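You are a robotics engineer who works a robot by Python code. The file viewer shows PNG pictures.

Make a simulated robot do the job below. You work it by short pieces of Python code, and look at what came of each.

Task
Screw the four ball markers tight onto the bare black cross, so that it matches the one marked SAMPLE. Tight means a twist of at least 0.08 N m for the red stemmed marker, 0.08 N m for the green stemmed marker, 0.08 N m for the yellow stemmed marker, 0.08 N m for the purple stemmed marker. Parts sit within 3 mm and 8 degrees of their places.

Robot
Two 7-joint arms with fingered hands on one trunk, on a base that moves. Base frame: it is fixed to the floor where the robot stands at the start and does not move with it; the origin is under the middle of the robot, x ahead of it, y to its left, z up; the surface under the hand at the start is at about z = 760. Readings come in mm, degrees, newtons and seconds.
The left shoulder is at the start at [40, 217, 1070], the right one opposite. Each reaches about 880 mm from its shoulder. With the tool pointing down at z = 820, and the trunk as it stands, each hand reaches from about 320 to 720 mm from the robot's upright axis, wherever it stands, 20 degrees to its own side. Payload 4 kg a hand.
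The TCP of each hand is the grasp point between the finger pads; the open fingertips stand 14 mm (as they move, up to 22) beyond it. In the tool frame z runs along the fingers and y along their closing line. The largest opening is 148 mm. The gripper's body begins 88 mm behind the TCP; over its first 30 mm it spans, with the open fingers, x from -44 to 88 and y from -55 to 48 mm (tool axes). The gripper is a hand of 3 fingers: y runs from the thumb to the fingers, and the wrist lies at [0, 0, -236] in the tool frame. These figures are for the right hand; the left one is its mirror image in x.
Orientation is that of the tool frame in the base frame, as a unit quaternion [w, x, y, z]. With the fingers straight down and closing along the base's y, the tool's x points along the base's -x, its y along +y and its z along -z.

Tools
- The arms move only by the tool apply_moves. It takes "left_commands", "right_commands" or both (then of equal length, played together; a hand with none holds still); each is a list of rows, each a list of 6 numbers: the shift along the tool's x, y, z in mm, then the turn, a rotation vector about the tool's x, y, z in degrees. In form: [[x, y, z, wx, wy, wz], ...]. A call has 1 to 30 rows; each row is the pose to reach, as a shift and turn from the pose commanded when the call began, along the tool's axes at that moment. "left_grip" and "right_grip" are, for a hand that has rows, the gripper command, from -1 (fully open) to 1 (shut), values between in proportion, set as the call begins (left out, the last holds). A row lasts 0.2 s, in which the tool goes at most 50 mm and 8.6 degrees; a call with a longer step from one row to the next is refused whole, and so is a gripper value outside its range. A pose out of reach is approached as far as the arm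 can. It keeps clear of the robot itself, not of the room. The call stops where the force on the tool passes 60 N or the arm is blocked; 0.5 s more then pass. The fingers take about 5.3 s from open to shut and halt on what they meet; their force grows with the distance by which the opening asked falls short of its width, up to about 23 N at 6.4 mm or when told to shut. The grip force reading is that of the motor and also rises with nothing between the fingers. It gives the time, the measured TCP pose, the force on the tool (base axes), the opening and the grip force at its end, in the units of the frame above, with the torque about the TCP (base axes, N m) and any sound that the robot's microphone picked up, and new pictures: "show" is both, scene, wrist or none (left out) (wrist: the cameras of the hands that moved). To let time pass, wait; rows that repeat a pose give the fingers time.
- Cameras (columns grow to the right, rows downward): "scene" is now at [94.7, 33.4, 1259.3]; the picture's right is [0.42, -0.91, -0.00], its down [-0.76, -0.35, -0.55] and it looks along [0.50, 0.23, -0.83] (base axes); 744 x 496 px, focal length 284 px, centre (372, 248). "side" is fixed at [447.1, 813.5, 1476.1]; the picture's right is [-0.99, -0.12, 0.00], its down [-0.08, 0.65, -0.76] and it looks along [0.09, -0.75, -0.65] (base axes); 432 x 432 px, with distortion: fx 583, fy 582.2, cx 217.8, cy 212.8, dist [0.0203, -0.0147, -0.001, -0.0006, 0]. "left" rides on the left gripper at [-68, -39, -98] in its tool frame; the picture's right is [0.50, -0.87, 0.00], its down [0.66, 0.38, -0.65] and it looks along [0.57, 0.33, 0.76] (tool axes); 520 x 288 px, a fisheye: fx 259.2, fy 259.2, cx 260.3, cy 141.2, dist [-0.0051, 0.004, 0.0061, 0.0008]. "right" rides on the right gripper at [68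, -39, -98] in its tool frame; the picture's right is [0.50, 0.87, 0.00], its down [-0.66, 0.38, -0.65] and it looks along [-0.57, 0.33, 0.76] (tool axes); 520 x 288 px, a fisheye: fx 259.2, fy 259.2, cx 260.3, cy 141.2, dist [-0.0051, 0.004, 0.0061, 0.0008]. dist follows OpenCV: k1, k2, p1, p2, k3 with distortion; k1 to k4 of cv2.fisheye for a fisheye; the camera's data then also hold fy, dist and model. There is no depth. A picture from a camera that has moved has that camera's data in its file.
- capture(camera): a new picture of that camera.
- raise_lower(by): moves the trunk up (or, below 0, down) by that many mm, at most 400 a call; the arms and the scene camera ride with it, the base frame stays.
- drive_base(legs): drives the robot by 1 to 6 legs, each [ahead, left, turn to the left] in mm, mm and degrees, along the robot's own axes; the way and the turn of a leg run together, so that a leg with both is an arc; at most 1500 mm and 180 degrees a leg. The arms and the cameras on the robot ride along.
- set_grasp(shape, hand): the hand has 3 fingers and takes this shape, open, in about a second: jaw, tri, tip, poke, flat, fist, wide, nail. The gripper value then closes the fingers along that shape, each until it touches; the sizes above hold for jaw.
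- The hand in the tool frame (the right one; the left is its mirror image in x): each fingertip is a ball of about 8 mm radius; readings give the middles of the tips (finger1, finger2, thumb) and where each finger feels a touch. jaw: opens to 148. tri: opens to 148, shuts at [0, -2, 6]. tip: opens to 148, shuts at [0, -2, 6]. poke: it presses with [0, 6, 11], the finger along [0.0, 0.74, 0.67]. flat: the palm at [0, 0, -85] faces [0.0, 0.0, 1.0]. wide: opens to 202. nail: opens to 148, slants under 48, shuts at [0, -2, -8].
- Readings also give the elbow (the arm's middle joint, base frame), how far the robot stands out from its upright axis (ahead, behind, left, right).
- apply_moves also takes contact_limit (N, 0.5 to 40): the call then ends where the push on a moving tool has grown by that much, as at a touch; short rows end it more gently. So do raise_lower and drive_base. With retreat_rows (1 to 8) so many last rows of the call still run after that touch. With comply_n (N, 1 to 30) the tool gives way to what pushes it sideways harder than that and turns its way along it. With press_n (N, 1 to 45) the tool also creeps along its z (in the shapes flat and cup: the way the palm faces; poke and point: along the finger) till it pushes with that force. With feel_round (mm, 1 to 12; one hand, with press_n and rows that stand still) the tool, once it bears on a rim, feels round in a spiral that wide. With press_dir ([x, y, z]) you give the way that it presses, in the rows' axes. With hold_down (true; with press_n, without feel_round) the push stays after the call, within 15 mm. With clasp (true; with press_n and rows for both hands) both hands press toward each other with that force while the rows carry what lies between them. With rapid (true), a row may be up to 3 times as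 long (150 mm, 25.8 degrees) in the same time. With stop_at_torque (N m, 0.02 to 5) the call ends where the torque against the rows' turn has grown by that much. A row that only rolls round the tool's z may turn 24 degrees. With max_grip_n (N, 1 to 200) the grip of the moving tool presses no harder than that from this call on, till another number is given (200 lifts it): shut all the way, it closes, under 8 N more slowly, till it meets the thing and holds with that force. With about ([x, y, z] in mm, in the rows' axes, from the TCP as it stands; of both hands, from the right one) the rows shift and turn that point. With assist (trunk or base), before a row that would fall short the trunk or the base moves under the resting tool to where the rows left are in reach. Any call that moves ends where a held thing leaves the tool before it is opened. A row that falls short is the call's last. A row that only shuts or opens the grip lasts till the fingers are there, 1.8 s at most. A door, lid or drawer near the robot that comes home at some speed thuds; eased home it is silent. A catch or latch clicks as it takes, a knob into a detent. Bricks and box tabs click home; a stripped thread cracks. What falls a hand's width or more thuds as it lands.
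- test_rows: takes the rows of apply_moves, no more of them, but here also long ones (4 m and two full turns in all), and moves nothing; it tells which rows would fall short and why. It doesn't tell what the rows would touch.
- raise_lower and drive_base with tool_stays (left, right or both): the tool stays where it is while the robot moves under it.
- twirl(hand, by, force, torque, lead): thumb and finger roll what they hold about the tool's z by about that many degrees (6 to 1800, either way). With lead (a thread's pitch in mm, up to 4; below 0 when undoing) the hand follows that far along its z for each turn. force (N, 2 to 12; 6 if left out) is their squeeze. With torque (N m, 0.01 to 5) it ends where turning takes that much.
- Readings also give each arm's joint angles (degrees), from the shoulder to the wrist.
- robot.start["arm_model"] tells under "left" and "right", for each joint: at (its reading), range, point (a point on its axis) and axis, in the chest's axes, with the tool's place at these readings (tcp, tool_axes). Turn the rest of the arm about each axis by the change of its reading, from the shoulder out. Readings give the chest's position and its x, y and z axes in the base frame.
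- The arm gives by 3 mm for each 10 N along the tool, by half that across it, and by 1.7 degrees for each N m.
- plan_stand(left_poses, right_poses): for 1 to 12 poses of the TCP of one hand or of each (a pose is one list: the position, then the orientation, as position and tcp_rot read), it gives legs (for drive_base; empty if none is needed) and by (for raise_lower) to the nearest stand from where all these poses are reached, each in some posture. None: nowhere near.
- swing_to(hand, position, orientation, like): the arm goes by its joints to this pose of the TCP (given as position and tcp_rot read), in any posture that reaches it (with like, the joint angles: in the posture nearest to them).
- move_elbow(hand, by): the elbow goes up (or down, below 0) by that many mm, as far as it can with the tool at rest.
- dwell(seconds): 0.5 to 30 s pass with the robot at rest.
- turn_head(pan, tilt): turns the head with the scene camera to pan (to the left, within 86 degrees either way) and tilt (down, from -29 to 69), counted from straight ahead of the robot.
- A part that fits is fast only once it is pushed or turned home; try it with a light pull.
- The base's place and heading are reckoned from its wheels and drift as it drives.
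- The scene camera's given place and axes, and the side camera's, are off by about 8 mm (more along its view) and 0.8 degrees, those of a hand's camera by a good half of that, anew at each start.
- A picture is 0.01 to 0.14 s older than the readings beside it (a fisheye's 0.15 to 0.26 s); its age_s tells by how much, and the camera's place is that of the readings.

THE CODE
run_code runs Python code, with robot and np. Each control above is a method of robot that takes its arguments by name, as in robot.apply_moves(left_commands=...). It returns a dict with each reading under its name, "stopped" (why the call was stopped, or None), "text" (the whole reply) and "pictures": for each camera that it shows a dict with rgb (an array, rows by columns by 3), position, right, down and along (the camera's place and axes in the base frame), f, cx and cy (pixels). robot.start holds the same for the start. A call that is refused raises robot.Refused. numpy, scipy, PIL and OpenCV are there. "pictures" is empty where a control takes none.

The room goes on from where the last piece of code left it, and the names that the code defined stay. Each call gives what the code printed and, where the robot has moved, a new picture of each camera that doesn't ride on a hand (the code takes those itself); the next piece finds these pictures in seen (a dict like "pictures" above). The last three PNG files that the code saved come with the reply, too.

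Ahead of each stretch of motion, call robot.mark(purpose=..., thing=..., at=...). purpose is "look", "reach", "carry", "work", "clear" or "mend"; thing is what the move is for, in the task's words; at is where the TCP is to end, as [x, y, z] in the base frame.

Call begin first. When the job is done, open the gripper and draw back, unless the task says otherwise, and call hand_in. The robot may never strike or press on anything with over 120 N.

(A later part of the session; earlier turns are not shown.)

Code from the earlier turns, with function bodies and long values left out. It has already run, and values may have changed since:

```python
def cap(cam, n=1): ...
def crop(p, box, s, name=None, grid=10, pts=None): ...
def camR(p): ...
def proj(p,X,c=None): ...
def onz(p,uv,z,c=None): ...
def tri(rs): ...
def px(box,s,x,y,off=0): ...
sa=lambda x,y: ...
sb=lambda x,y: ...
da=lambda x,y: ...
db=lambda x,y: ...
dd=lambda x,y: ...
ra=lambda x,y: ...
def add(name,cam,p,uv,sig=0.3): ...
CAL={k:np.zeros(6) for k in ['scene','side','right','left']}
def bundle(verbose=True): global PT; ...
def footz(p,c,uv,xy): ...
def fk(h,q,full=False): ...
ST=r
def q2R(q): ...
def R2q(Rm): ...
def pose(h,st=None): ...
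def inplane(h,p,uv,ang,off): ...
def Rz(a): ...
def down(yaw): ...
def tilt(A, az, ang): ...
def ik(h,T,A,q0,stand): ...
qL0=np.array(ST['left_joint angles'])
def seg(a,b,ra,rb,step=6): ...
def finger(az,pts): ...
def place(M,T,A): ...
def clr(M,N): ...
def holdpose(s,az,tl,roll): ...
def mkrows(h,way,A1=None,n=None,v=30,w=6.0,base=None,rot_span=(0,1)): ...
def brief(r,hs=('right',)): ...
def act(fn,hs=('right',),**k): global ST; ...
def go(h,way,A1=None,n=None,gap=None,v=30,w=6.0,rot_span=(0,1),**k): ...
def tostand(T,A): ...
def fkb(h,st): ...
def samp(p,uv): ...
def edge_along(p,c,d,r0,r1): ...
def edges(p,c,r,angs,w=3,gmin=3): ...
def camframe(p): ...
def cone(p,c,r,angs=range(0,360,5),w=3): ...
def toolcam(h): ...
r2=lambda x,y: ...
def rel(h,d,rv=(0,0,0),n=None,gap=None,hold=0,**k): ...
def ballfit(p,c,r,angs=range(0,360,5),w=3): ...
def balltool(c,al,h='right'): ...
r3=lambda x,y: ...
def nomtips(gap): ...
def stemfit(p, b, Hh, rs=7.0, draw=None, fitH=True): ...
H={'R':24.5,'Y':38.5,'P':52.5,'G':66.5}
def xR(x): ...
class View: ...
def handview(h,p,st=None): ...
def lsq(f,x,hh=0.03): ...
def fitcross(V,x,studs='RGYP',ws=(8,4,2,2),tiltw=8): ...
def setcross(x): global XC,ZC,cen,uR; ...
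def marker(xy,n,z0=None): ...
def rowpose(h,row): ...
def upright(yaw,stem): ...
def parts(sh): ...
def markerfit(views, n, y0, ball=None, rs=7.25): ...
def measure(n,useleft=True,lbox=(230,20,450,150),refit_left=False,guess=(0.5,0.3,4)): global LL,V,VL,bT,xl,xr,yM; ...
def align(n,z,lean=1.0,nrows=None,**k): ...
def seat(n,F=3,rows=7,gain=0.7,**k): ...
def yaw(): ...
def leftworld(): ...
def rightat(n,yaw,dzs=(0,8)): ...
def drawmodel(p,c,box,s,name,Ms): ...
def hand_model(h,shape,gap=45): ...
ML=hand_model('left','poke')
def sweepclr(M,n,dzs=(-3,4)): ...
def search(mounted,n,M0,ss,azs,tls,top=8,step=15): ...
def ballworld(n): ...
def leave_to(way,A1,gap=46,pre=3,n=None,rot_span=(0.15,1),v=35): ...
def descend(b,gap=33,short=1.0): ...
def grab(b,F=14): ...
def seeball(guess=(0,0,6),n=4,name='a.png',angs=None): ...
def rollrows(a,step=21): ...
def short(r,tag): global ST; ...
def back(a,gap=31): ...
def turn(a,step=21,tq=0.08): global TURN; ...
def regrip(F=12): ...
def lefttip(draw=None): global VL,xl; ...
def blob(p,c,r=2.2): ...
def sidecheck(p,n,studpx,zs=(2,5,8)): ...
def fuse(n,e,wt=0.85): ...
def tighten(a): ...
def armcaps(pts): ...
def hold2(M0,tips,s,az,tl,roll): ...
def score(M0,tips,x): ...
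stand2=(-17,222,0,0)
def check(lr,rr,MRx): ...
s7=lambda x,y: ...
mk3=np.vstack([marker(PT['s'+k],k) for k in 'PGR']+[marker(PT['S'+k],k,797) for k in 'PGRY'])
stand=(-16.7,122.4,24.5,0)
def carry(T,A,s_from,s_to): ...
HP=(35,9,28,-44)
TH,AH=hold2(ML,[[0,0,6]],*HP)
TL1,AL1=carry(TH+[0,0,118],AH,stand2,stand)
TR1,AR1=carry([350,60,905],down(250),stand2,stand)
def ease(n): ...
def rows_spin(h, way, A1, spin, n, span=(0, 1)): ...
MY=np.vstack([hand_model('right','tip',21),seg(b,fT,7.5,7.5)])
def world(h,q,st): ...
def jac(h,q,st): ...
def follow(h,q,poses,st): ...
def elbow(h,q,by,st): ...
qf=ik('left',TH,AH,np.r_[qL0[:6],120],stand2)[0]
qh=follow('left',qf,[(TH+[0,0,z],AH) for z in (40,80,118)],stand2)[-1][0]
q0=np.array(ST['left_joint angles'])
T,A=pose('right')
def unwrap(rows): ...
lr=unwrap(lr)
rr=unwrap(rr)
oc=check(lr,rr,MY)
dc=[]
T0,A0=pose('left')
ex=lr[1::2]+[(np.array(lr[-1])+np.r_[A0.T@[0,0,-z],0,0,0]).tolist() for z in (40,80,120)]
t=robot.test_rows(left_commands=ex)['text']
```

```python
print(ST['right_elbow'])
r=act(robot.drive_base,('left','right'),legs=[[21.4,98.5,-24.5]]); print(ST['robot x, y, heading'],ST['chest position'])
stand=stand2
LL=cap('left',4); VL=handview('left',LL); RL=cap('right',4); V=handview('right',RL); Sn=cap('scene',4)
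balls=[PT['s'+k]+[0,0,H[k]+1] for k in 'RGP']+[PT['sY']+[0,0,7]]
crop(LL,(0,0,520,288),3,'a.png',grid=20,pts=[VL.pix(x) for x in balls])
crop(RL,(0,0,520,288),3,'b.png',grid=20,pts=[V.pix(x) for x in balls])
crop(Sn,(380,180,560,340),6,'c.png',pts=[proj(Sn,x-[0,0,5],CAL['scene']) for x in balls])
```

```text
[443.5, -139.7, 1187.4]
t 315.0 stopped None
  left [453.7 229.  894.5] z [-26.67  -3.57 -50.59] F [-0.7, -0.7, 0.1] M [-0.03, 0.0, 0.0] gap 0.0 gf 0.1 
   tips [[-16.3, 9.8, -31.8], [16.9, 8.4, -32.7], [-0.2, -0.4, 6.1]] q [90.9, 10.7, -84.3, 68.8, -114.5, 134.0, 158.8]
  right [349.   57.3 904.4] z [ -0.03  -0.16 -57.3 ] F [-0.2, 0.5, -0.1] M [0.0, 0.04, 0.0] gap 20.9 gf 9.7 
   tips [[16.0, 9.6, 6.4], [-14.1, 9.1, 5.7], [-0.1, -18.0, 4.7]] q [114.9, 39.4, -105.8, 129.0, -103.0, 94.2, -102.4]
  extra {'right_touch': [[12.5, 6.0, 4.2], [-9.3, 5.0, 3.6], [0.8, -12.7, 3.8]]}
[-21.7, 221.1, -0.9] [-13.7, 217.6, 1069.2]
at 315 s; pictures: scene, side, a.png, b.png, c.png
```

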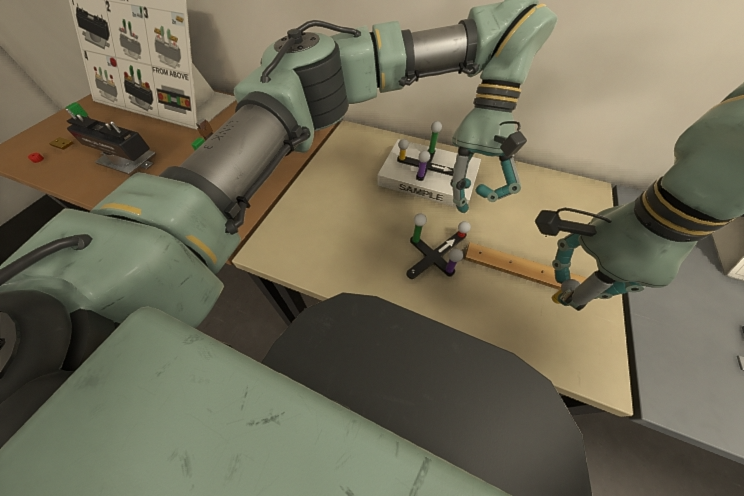

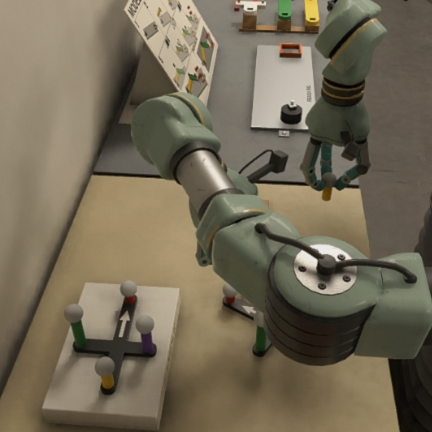

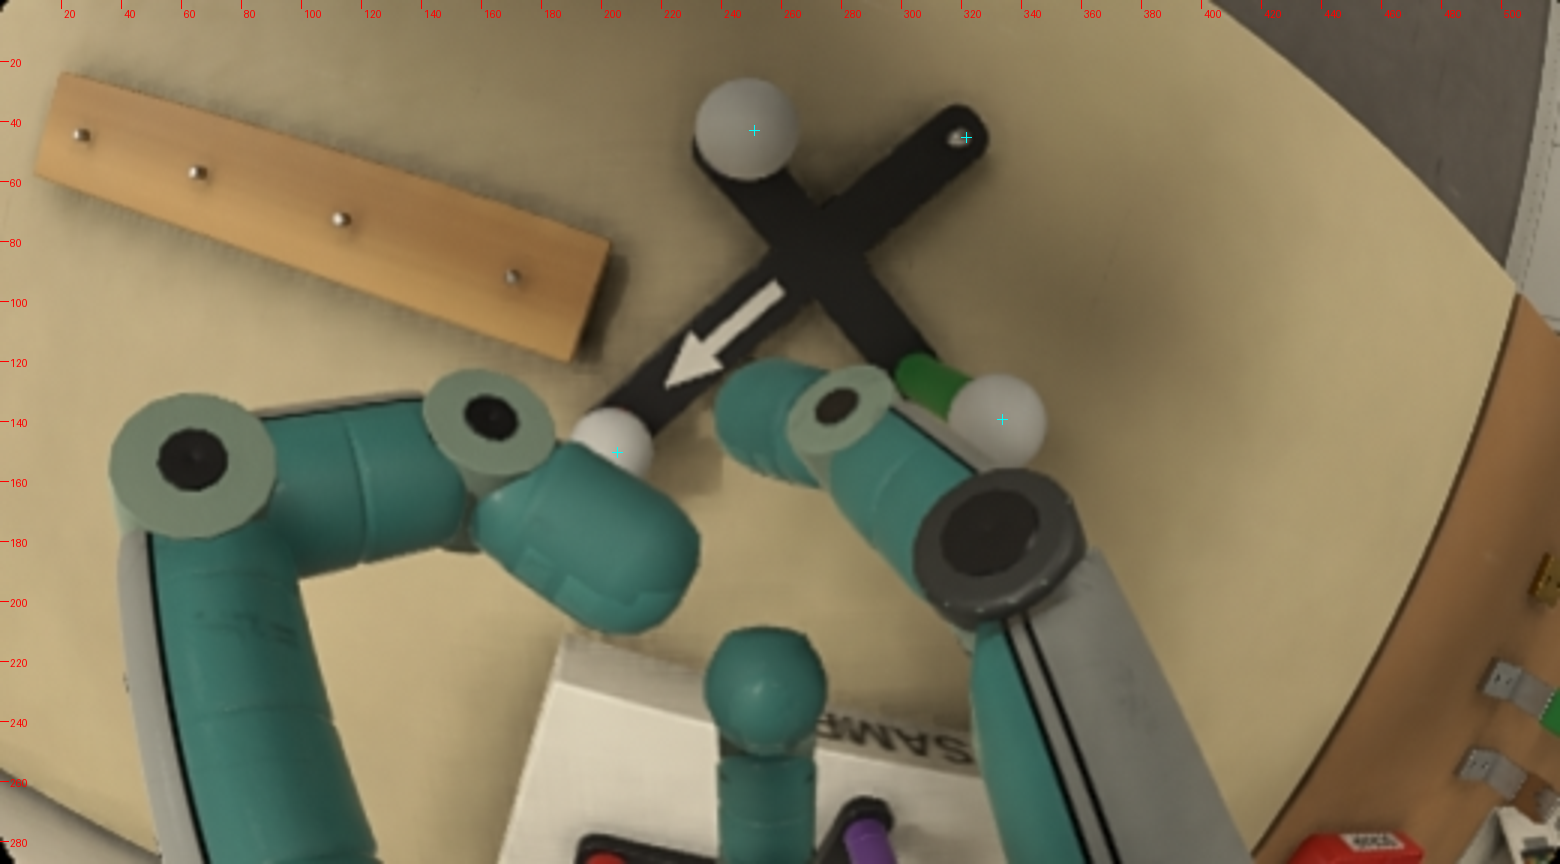

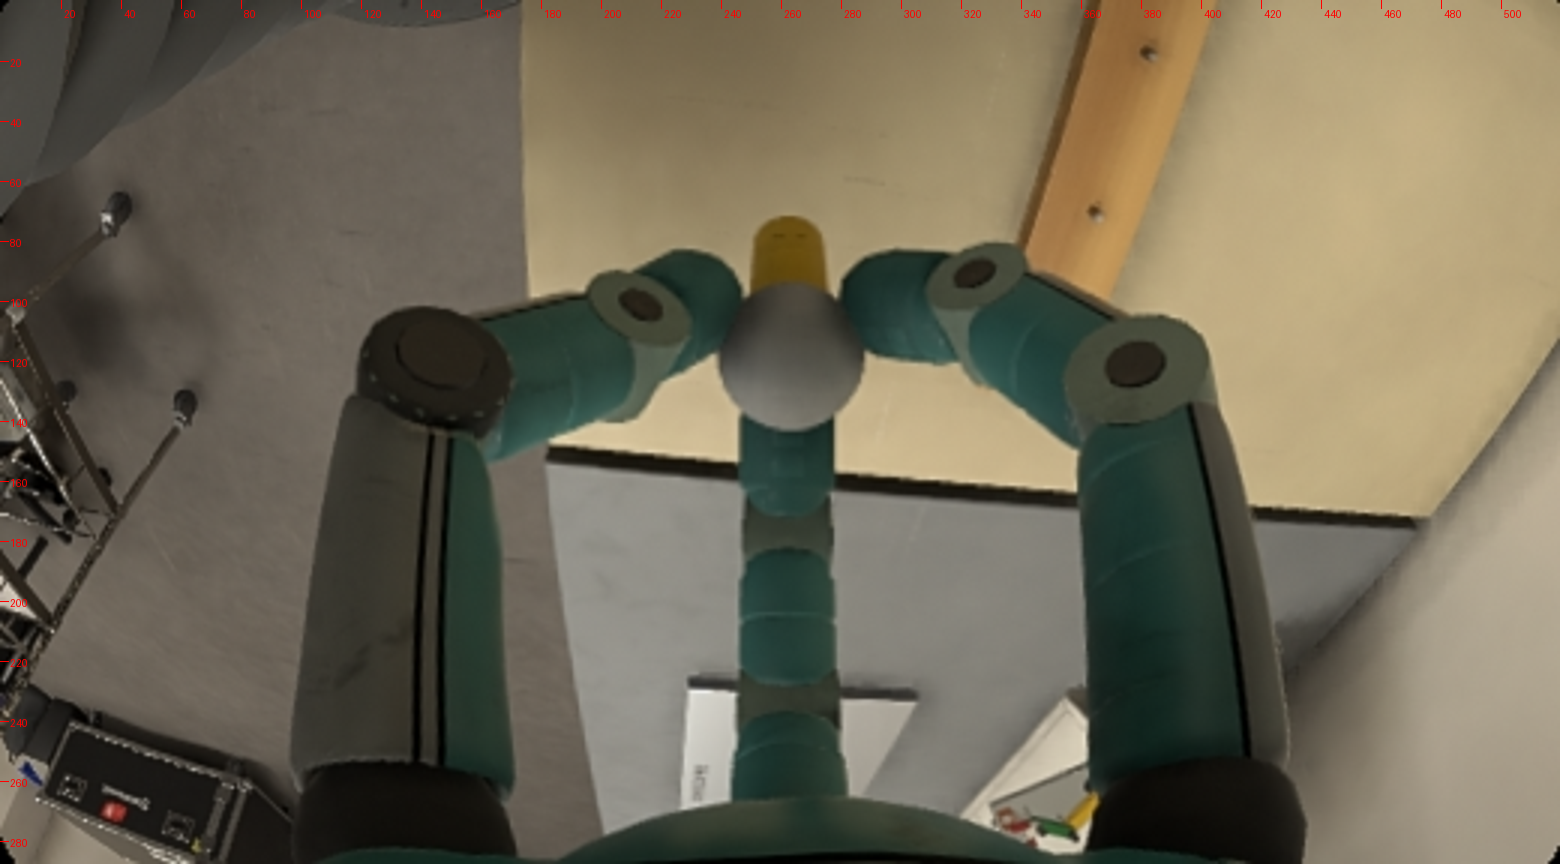

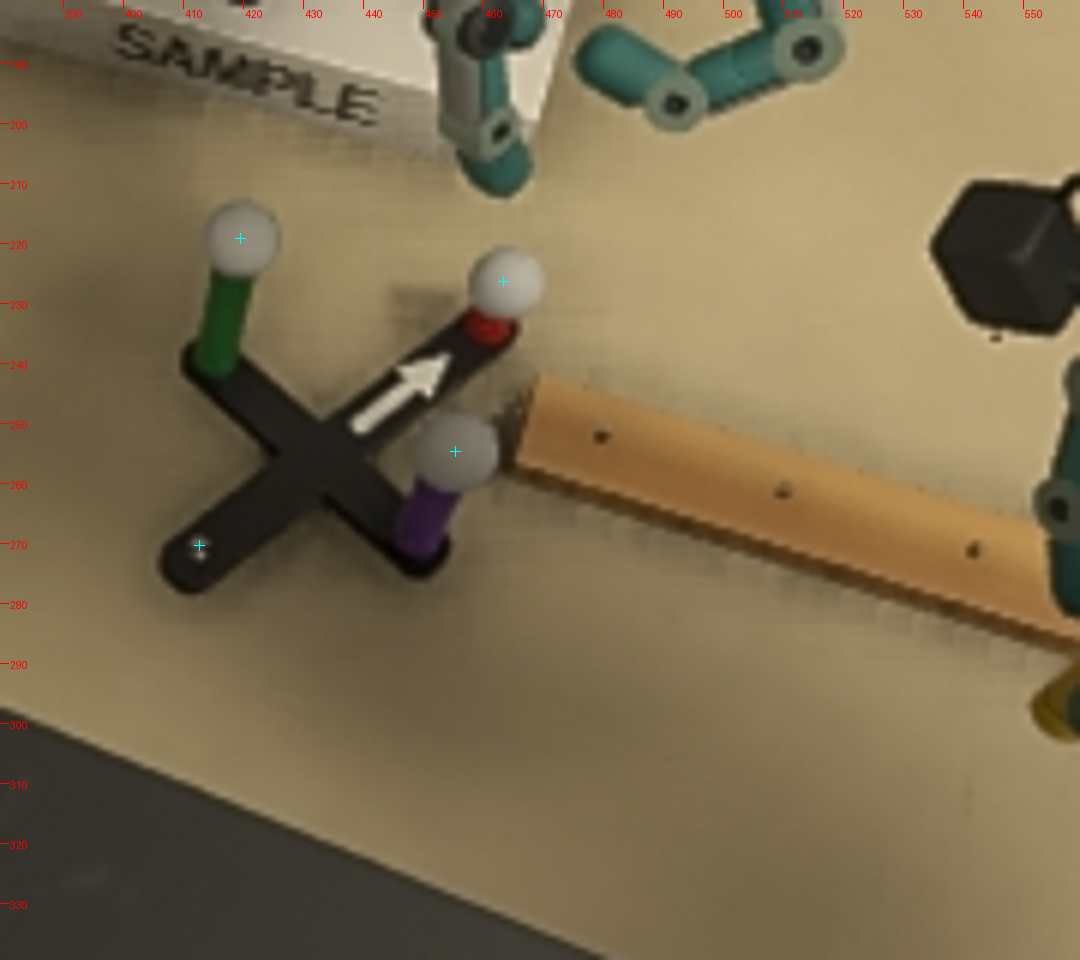

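```python
stand=(-20,219,-0.8,0)
xl=fitcross(VL,np.r_[417.5,247.5,764,-26.5,0,0],tiltw=3); setcross(xl)
strip=np.vstack([seg([x,0,762],[x,188,762],7,7) for x in (447,460,473)]+[[[460,164,770,4]]])
mk=np.vstack([marker(PT['s'+k],k) for k in 'PGR']+[marker(PT['S'+k],k,797) for k in 'PGRY']+[strip]); mk3=mk
TH,AH=hold2(ML,[[0,0,6]],*HP); print(TH,score(ML,[[0,0,6]],HP))
lr=mkrows('left',[TH+[0,0,70],TH+[0,0,10]],AH,n=8)
cl=[round(clr(place(ML,*rowpose('left',x)),mk)) for x in lr]; print(cl); assert min(cl)>=9
t=robot.test_rows(left_commands=lr)['text']; print(t); assert t.startswith('every')
robot.mark(purpose='reach',thing='bare black cross',at=TH.round().tolist())
r=act(robot.apply_moves,('left',),left_commands=lr); print(ST['left_elbow'])
xr=np.r_[xl[:3]+[1.5,2.5,-2],xl[3],0,0]; lefttip()
crop(VL.p,(0,0,520,288),3,'a.png',grid=20)
Sn=cap('scene',4); crop(Sn,(370,150,560,310),6,'c.png')
```

```text
cross [417.2  248.32 764.79 -26.84   0.02   0.04] n 217 22 res 0.21 sd [0.07 0.09 0.42 0.05 0.13 0.13]
[451.22 232.96 778.09] [17.13 14.36 15.89]
[61, 53, 43, 35, 28, 22, 17, 16]
every row is in reach
left fingertips at the last pose, as now bent (base frame): [[465.0, 217.0, 818.0], [481.0, 245.0, 808.0], [448.0, 233.0, 783.0]]
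t 317.0 stopped None
  left [450.1 233.2 788. ] z [-26.64  -4.18 -50.56] F [-0.2, 0.0, -0.4] M [-0.01, 0.01, -0.01] gap 0.0 gf 0.1 
   tips [[-16.3, 9.8, -31.8], [16.9, 8.4, -32.7], [-0.2, -0.4, 6.1]] q [79.9, 11.4, -84.9, 68.8, -117.7, 124.1, 161.6]
  extra {'right_touch': [[12.7, 6.6, 5.0], [-8.4, 5.4, 4.2], [0.9, -13.1, 3.6]], "left joints allow a turn about the tool's z of": [330.0, -10.0]}
[384.7, 474.1, 1006.9]
(np.int64(204), array([416.24, 250.07, 760.94, -26.82,   0.03,   0.24])) left tip in cross frame [35.03 -1.6  22.02] [-0.2, -0.4, 6.1] [450.1 233.2 788. ]
at 317 s; pictures: scene, side, a.png, c.png
```

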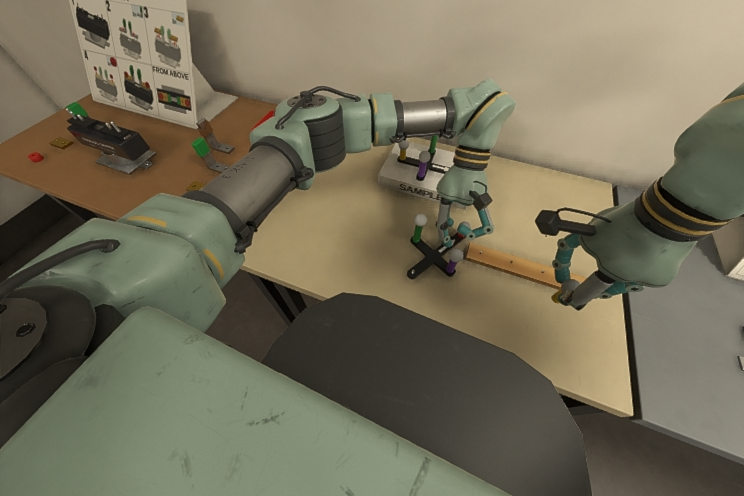

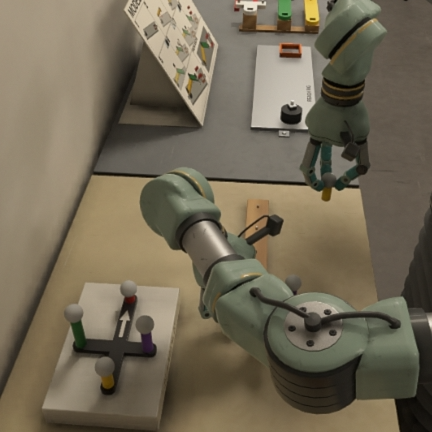

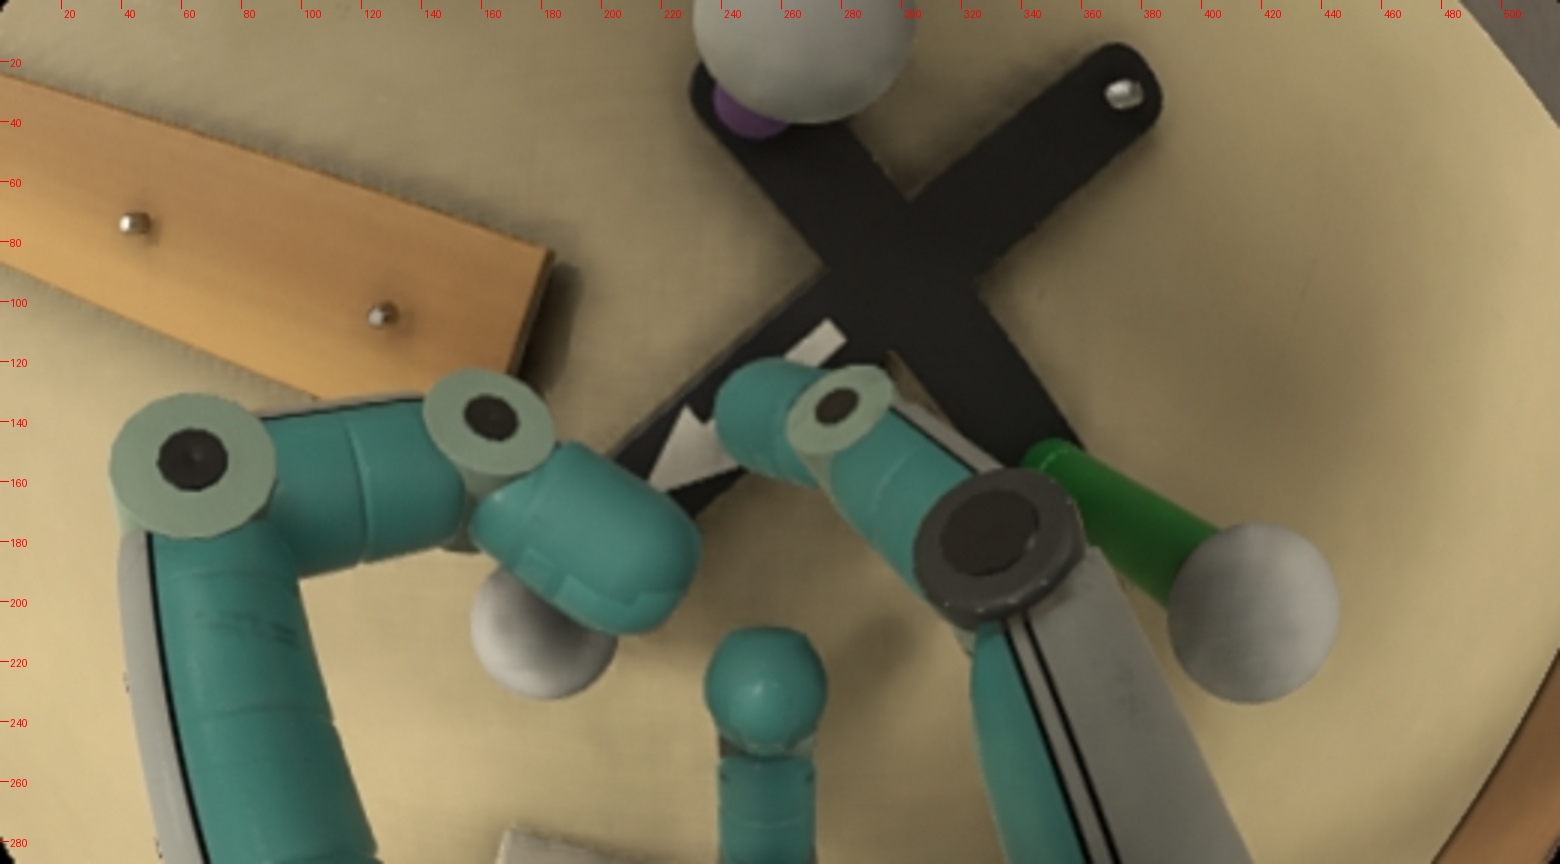

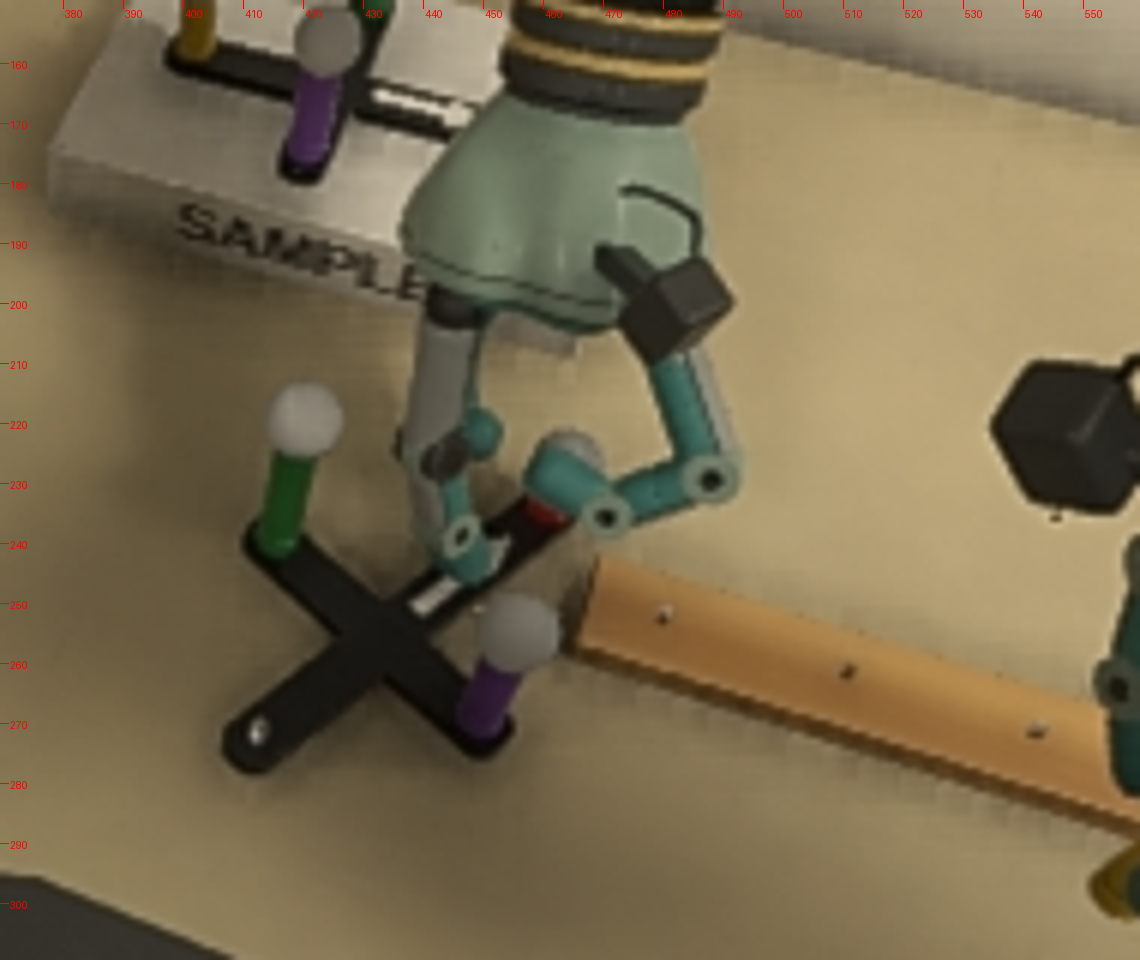

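```python
T,A=pose('left')
robot.mark(purpose='work',thing='bare black cross',at=(T+[0,0,-14]).round().tolist())
r=rel('left',A.T@xR(xl)@[0,1.3,-10],n=3,contact_limit=4)
r=act(robot.apply_moves,('left',),left_commands=[[0]*6]*7,press_n=8,press_dir=(A.T@[0,0,-1.]).round(4).tolist(),hold_down=True)
xr=np.r_[xl[:3]+[1.5,2.5,-2],xl[3],0,0]; lefttip(); crop(VL.p,(0,0,520,288),3,'a.png',grid=20)
xr=np.r_[xl[:2],763,xl[3],0,0]; setcross(xr)
mk=np.vstack([marker(PT['s'+k],k) for k in 'PGR'])
pl=world('left',np.array(ST['left_joint angles']),stand)[2]; LW=np.vstack([leftworld(),armcaps(pl),[[*pl[3],75]]]); print('sweep',sweepclr(leftworld(),'Y'),'left vs markers',clr(leftworld(),mk))
def bellows(M):
    P=(M[:,:3]-[stand[0],stand[1],0])@Rz(stand[2]); d=np.hypot(np.clip(np.abs(P[:,0])-140,0,None),np.clip(np.abs(P[:,1])-70,0,None))-85
    return (np.hypot(np.clip(d,0,None),np.clip(P[:,2]-960,0,None))-M[:,3]).min()
print([(y,round(clr(LW,rightat('Y',y))),round(clr(mk,rightat('Y',y))),round(bellows(rightat('Y',y)))) for y in range(160,345,10)])
b=seeball(name=None); fT=stemfit(RL,b,38.5,fitH=False)
T,A=pose('right'); AR=down(322); TR=PT['sY']+[0,0,28]-AR@fT
rr=mkrows('right',[[312,150,892],[322,235,872],TR+[-10,-4,18],TR],AR,n=16,rot_span=(0.35,1))
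oR=follow('right',ST['right_joint angles'],[rowpose('right',x) for x in rr],stand); print(np.round(oR[-1][0]))
cl=[]
for x,(q,p) in zip(rr,oR):
    M=place(MY,*rowpose('right',x)); cl.append((round(clr(np.vstack([M,armcaps(p)]),LW)),round(clr(M,mk)),round(bellows(M))))
print(cl); print(robot.test_rows(right_commands=rr)['text'])
```

```text
t 318.3 stopped stopped in row 3 (left hand): the force on the tool changed by as much as was asked; the commanded pose now lies on the row's line, as far along as the tool got
  left [451.9 235.3 783.6] z [-26.67  -4.43 -50.52] F [0.0, -0.1, 1.0] M [0.05, 0.02, 0.0] gap 0.0 gf 0.1 
   tips [[-16.3, 9.8, -31.8], [16.9, 8.4, -32.7], [-0.2, -0.4, 6.1]] q [79.4, 11.4, -84.9, 68.5, -117.8, 123.6, 161.9]
  extra {'left_touch': [None, None, [5.4, 2.3, 15.5]], 'right_touch': [[12.0, 5.7, 3.4], [-9.3, 5.3, 3.7], [1.1, -12.9, 4.0]], "left joints allow a turn about the tool's z of": [330.0, -10.0], 'stopped in row 3 (left hand)': "the force on the tool changed by as much as was asked; the commanded pose now lies on the row's line, as far along as the tool got"}
t 319.9 stopped None
  left [452.1 235.2 783.6] z [-26.74  -4.51 -50.48] F [0.3, 0.4, 8.0] M [-0.01, 0.02, 0.03] gap 0.0 gf 0.1 
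   tips [[-16.3, 9.8, -31.8], [16.9, 8.4, -32.7], [-0.2, -0.4, 6.1]] q [79.4, 11.3, -84.9, 68.2, -117.7, 123.6, 161.7]
  extra {'left_mean force': [0.42, 0.25, 6.85], 'left_still pressing with': 8, 'left_touch': [None, None, [5.0, 1.4, 15.2]], 'right_mean force': [0.0, -0.11, -0.16], 'right_touch': [[12.1, 6.3, 4.0], [-9.9, 5.1, 3.4], [1.2, -12.8, 3.6]], "left joints allow a turn about the tool's z of": [330.0, -10.0]}
(np.int64(204), array([417.58, 252.05, 765.29, -26.82,  -0.1 ,   0.1 ])) left tip in cross frame [35.69 -1.32 13.16] [-0.2, -0.4, 6.1] [452.1 235.2 783.6]
sweep 16.068828880652525 left vs markers 15.653907145783535
[(160, 4, 13, 99), (170, 16, 18, 102), (180, 21, 23, 105), (190, 18, 27, 110), (200, 17, 20, 117), (210, 20, 14, 118), (220, 26, 11, 115), (230, 33, 11, 109), (240, 36, 15, 105), (250, 35, 16, 101), (260, 30, 13, 99), (270, 27, 12, 98), (280, 25, 13, 90), (290, 25, 18, 77), (300, 21, 23, 66), (310, 18, 27, 58), (320, 17, 20, 53), (330, 20, 14, 51), (340, 26, 11, 53)]
ball px [263.37 118.27] res 0.17 tool [0.6  0.05 3.57]
stem dx,dy,H,r [ 0.41 -0.15 38.5   7.39] res 0.11 60
[ 106.    2. -108.  106. -102.   83. -157.]
[(97, 142, 99), (91, 134, 88), (84, 126, 77), (77, 116, 66), (71, 107, 59), (64, 97, 55), (61, 87, 52), (65, 76, 52), (72, 67, 47), (56, 62, 39), (45, 59, 33), (36, 52, 34), (32, 48, 40), (34, 47, 46), (36, 39, 50), (29, 30, 53)]
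every row is in reach
right fingertips at the last pose, as now bent (base frame): [[357.0, 297.0, 827.0], [380.0, 277.0, 827.0], [353.0, 265.0, 827.0]]
at 320 s; pictures: scene, side, a.png
```

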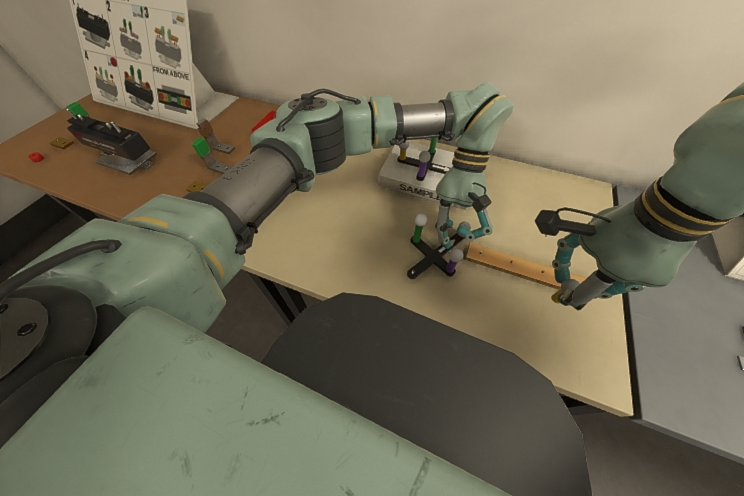

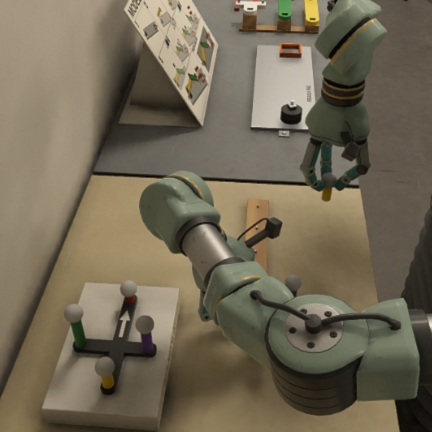

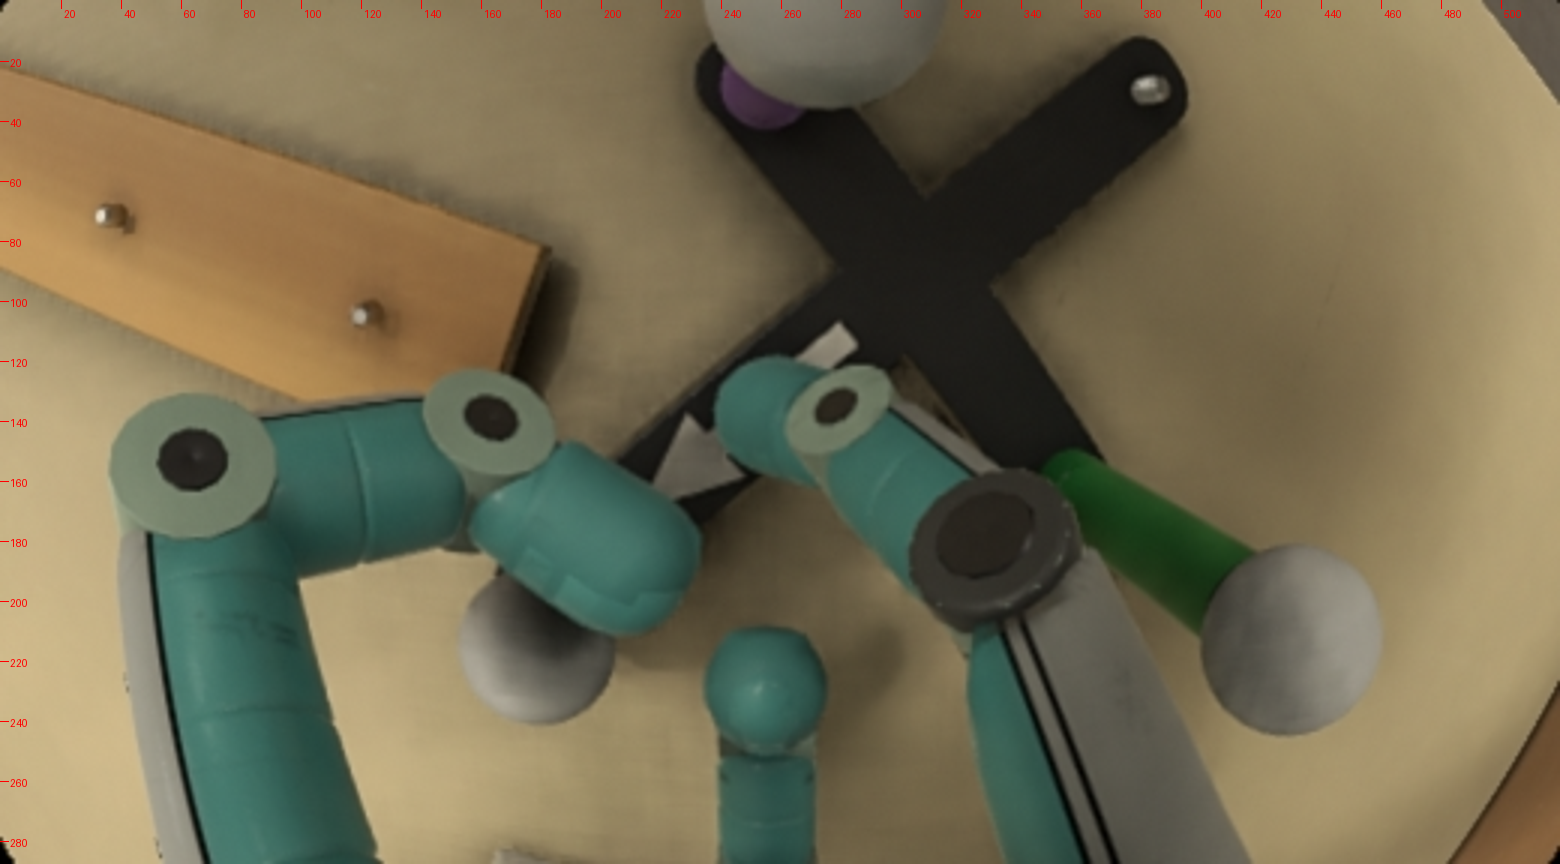

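```python
robot.mark(purpose='carry',thing='yellow stemmed marker',at=(TR-[0,0,24]).round().tolist())
r=act(robot.apply_moves,right_commands=rr); print(ST['left_wrist_force'])
y=measure('Y',useleft=True,lbox=(300,0,520,130))
Sn=cap('scene',4); crop(Sn,(280,40,600,320),4,'c.png',grid=20)
```

```text
Traceback (most recent call last):
  File "code77", line 3, in <module>
    r=act(robot.apply_moves,right_commands=rr); print(ST['left_wrist_force'])
  File "code11", line 20, in act
    r=fn(**k); ST=r; brief(r,hs); return r
Refused: row 8 steps farther than a row can; nothing moved
at 320 s; pictures: scene, side
```

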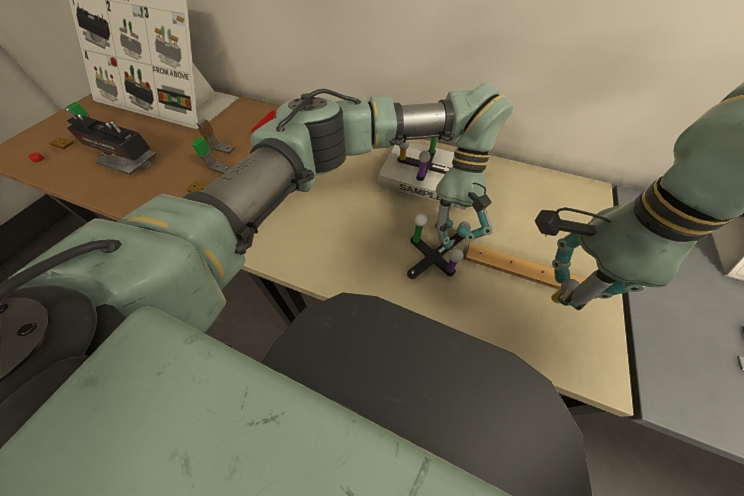

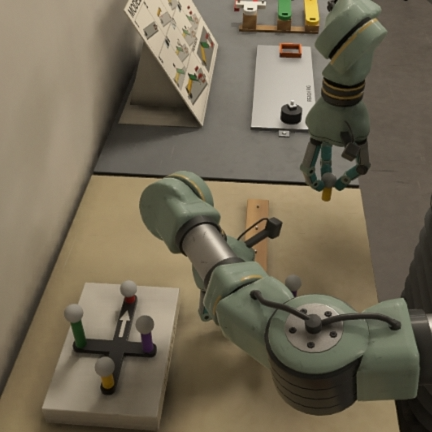

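```python
rr=mkrows('right',[[312,150,892],[322,235,872],TR+[-10,-4,18],TR],AR,n=19,rot_span=(0.35,1))
r=act(robot.apply_moves,right_commands=rr); print(ST['left_wrist_force'])
y=measure('Y',useleft=True,lbox=(300,0,520,130))
Sn=cap('scene',4); crop(Sn,(280,40,600,320),4,'c.png',grid=20)
```

```text
t 324.9 stopped None
  right [363.6 280.8 834. ] z [  0.11  -0.04 -57.3 ] F [1.2, 0.0, -0.4] M [-0.01, -0.02, 0.01] gap 20.3 gf 9.6 
   tips [[16.0, 9.6, 6.4], [-13.7, 8.1, 6.2], [0.3, -17.5, 5.7]] q [106.2, 1.5, -107.5, 106.3, -102.5, 82.4, -156.2]
  extra {'left_still pressing with': 8, 'left_touch': [None, None, [5.6, 1.9, 14.5]], 'right_touch': [[11.8, 5.6, 4.3], [-9.1, 5.3, 4.2], [1.2, -13.2, 4.2]], "right joints allow a turn about the tool's z of": [360.0, -10.0]}
[-0.3, -0.9, 8.1]
ball px [263.09 118.28] res 0.10 tool [ 0.43 -0.01  3.73]
cross [419.12 250.63 763.39 -26.87   0.05  -0.1 ] n 106 18 res 0.21 sd [0.19 0.07 0.4  0.06 0.13 0.13]
ball over stud [-3.37  2.01 66.96]
Y foot [-3.76  2.04 28.47] lean deg [ 0.56 -0.05] r 7.64 [64] res 0.06
cross [417.71 252.01 765.26 -26.81   0.03   0.26] n 370 59 res 0.45 sd [0.04 0.05 0.12 0.03 0.12 0.1 ]
Y foot [-3.43  1.97 27.28] lean deg [0.16 0.23] r 7.57 [63, 117] res 0.14
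at 325 s; pictures: scene, side, b.png, a.png, c.png
```

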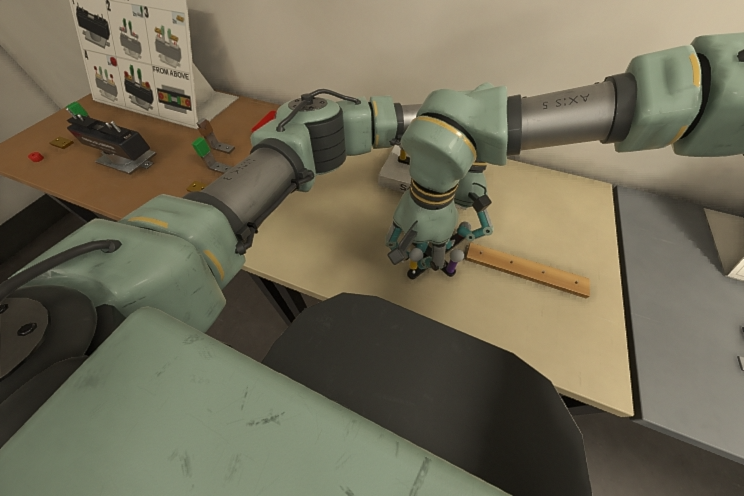

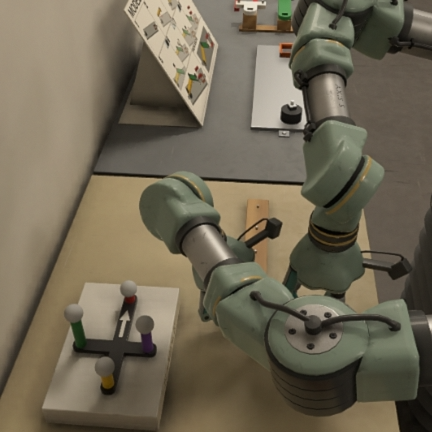

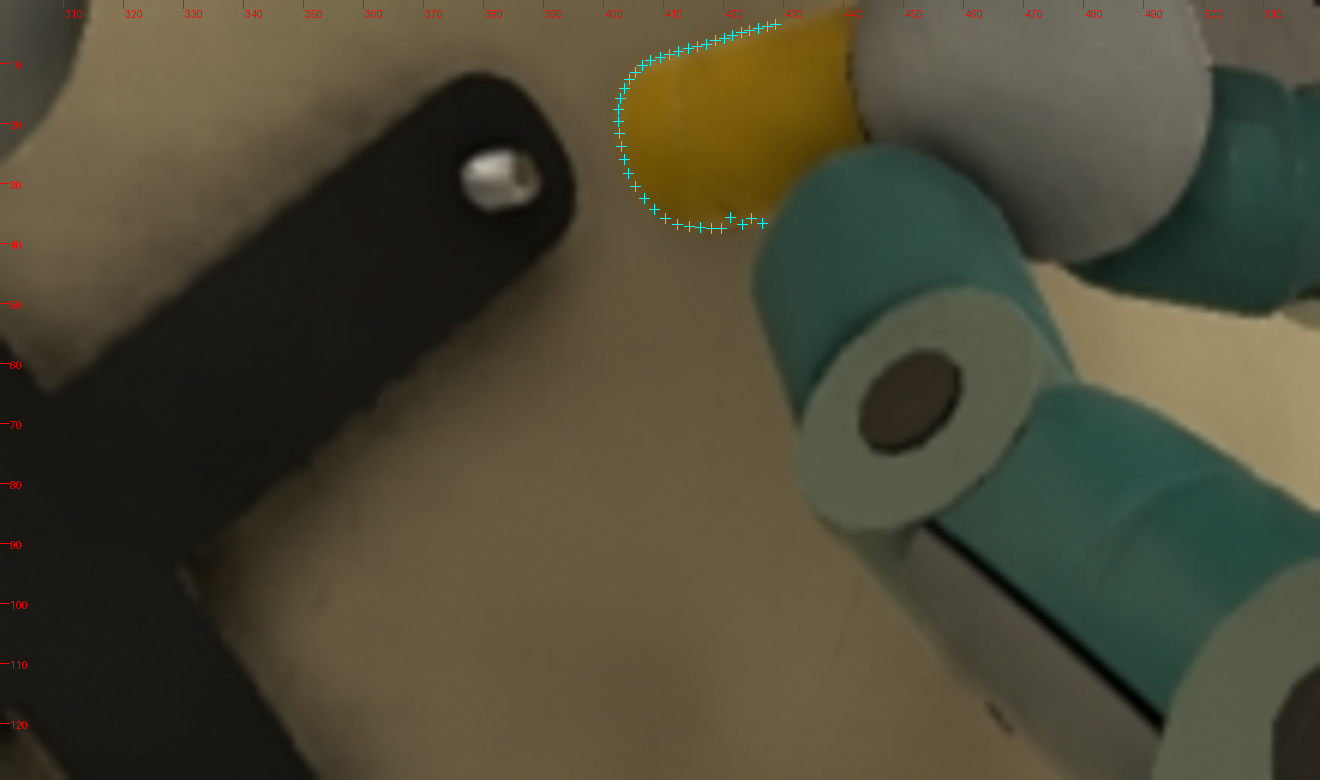

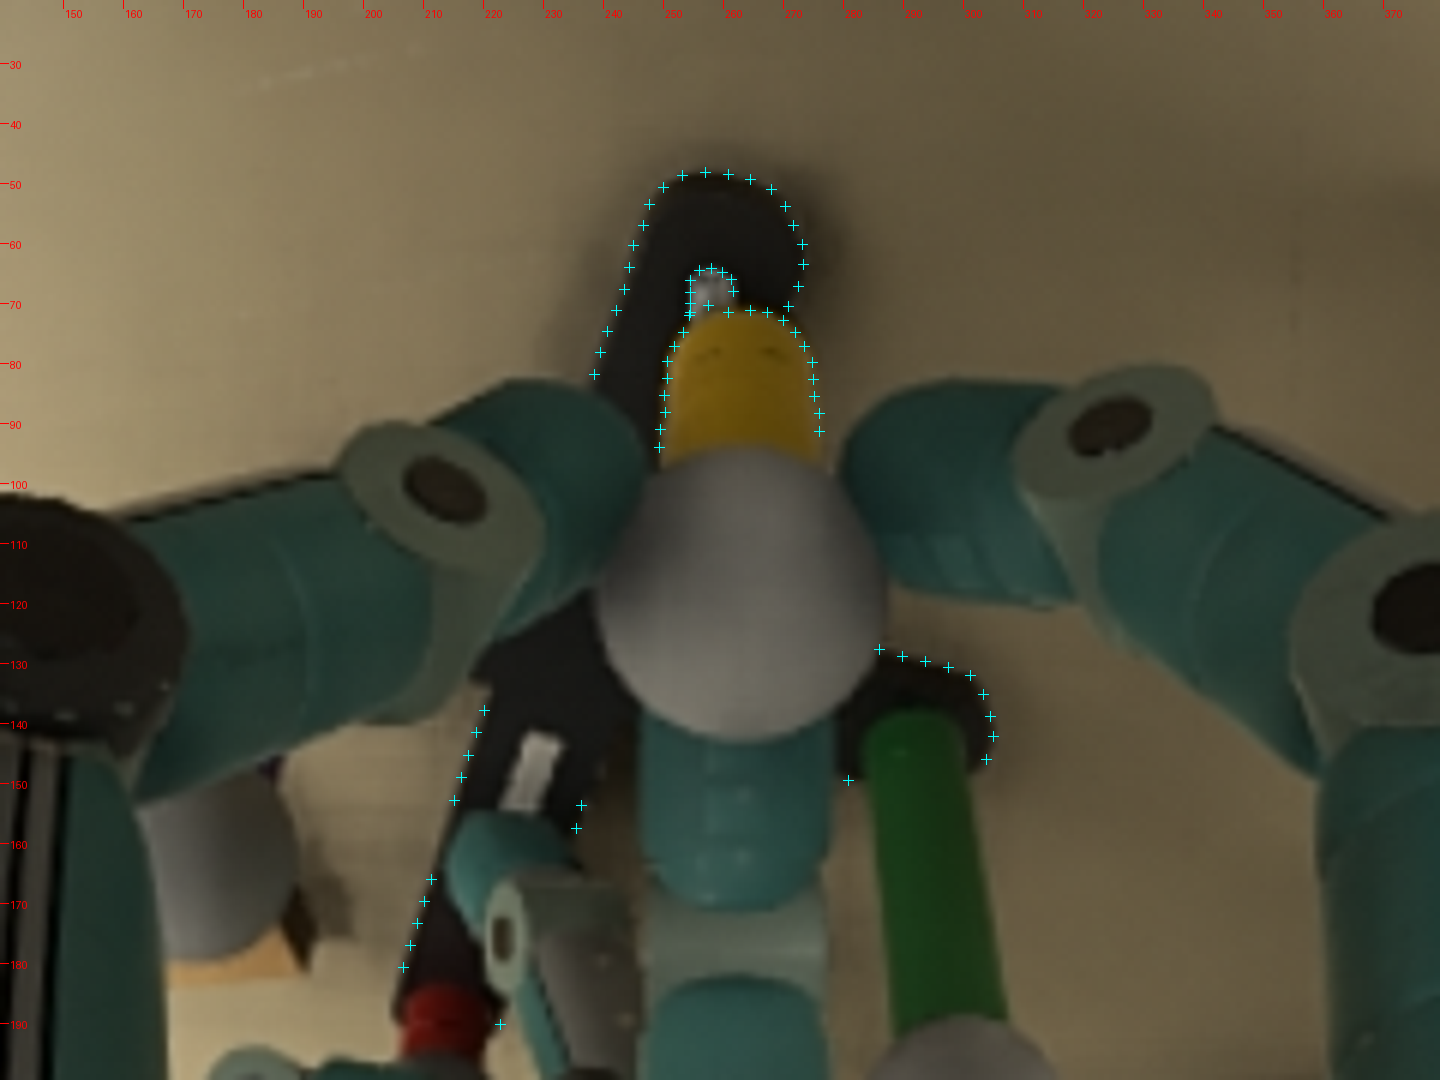

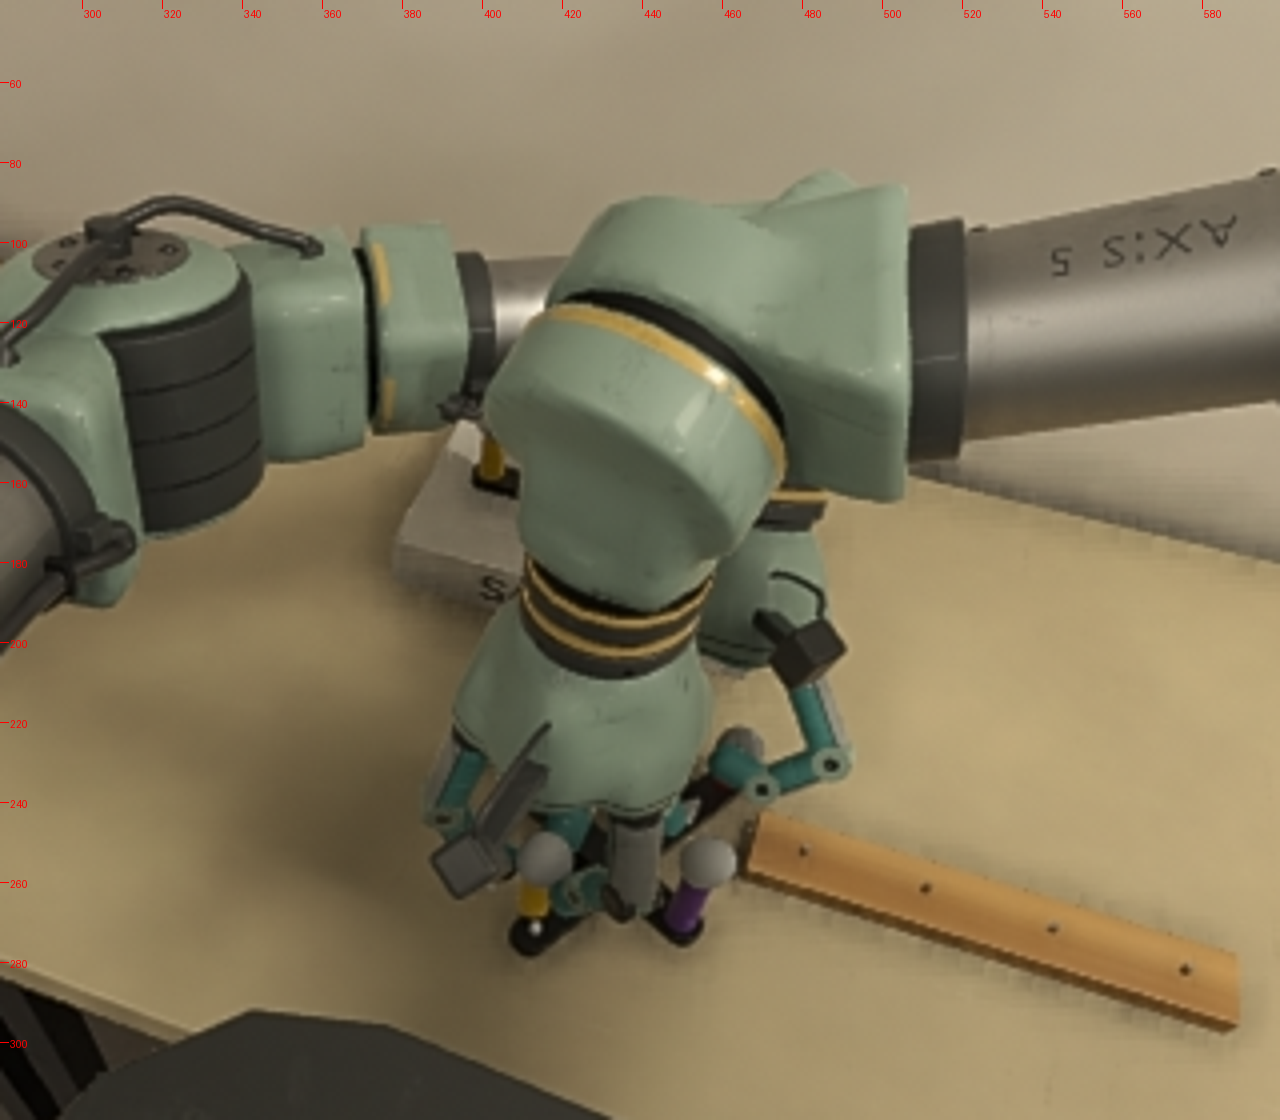

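```python
import inspect
print(pose('right'),pose('left'),yaw())
measure('Y',useleft=True,lbox=(300,0,520,130))
```

```text
(array([363.6, 280.8, 834. ]), array([[-0.79,  0.62,  0.  ],
       [ 0.62,  0.79, -0.  ],
       [-0.  ,  0.  , -1.  ]])) (array([452. , 235.4, 783.5]), array([[ 0.49,  0.74, -0.47],
       [ 0.81, -0.58, -0.08],
       [-0.33, -0.34, -0.88]])) -38.17452442419174
ball px [263.08 118.28] res 0.10 tool [ 0.41 -0.    3.76]
cross [419.12 250.62 763.39 -26.86   0.06  -0.1 ] n 104 18 res 0.20 sd [0.2  0.07 0.43 0.06 0.13 0.13]
ball over stud [-3.36  2.02 66.92]
Y foot [-3.79  2.04 28.42] lean deg [ 0.64 -0.02] r 7.63 [64] res 0.08
cross [417.7  252.03 765.24 -26.81   0.01   0.26] n 372 58 res 0.47 sd [0.04 0.05 0.12 0.03 0.12 0.1 ]
Y foot [-3.46  1.96 27.25] lean deg [0.21 0.23] r 7.57 [62, 118] res 0.14
at 325 s; pictures: b.png, a.png
```

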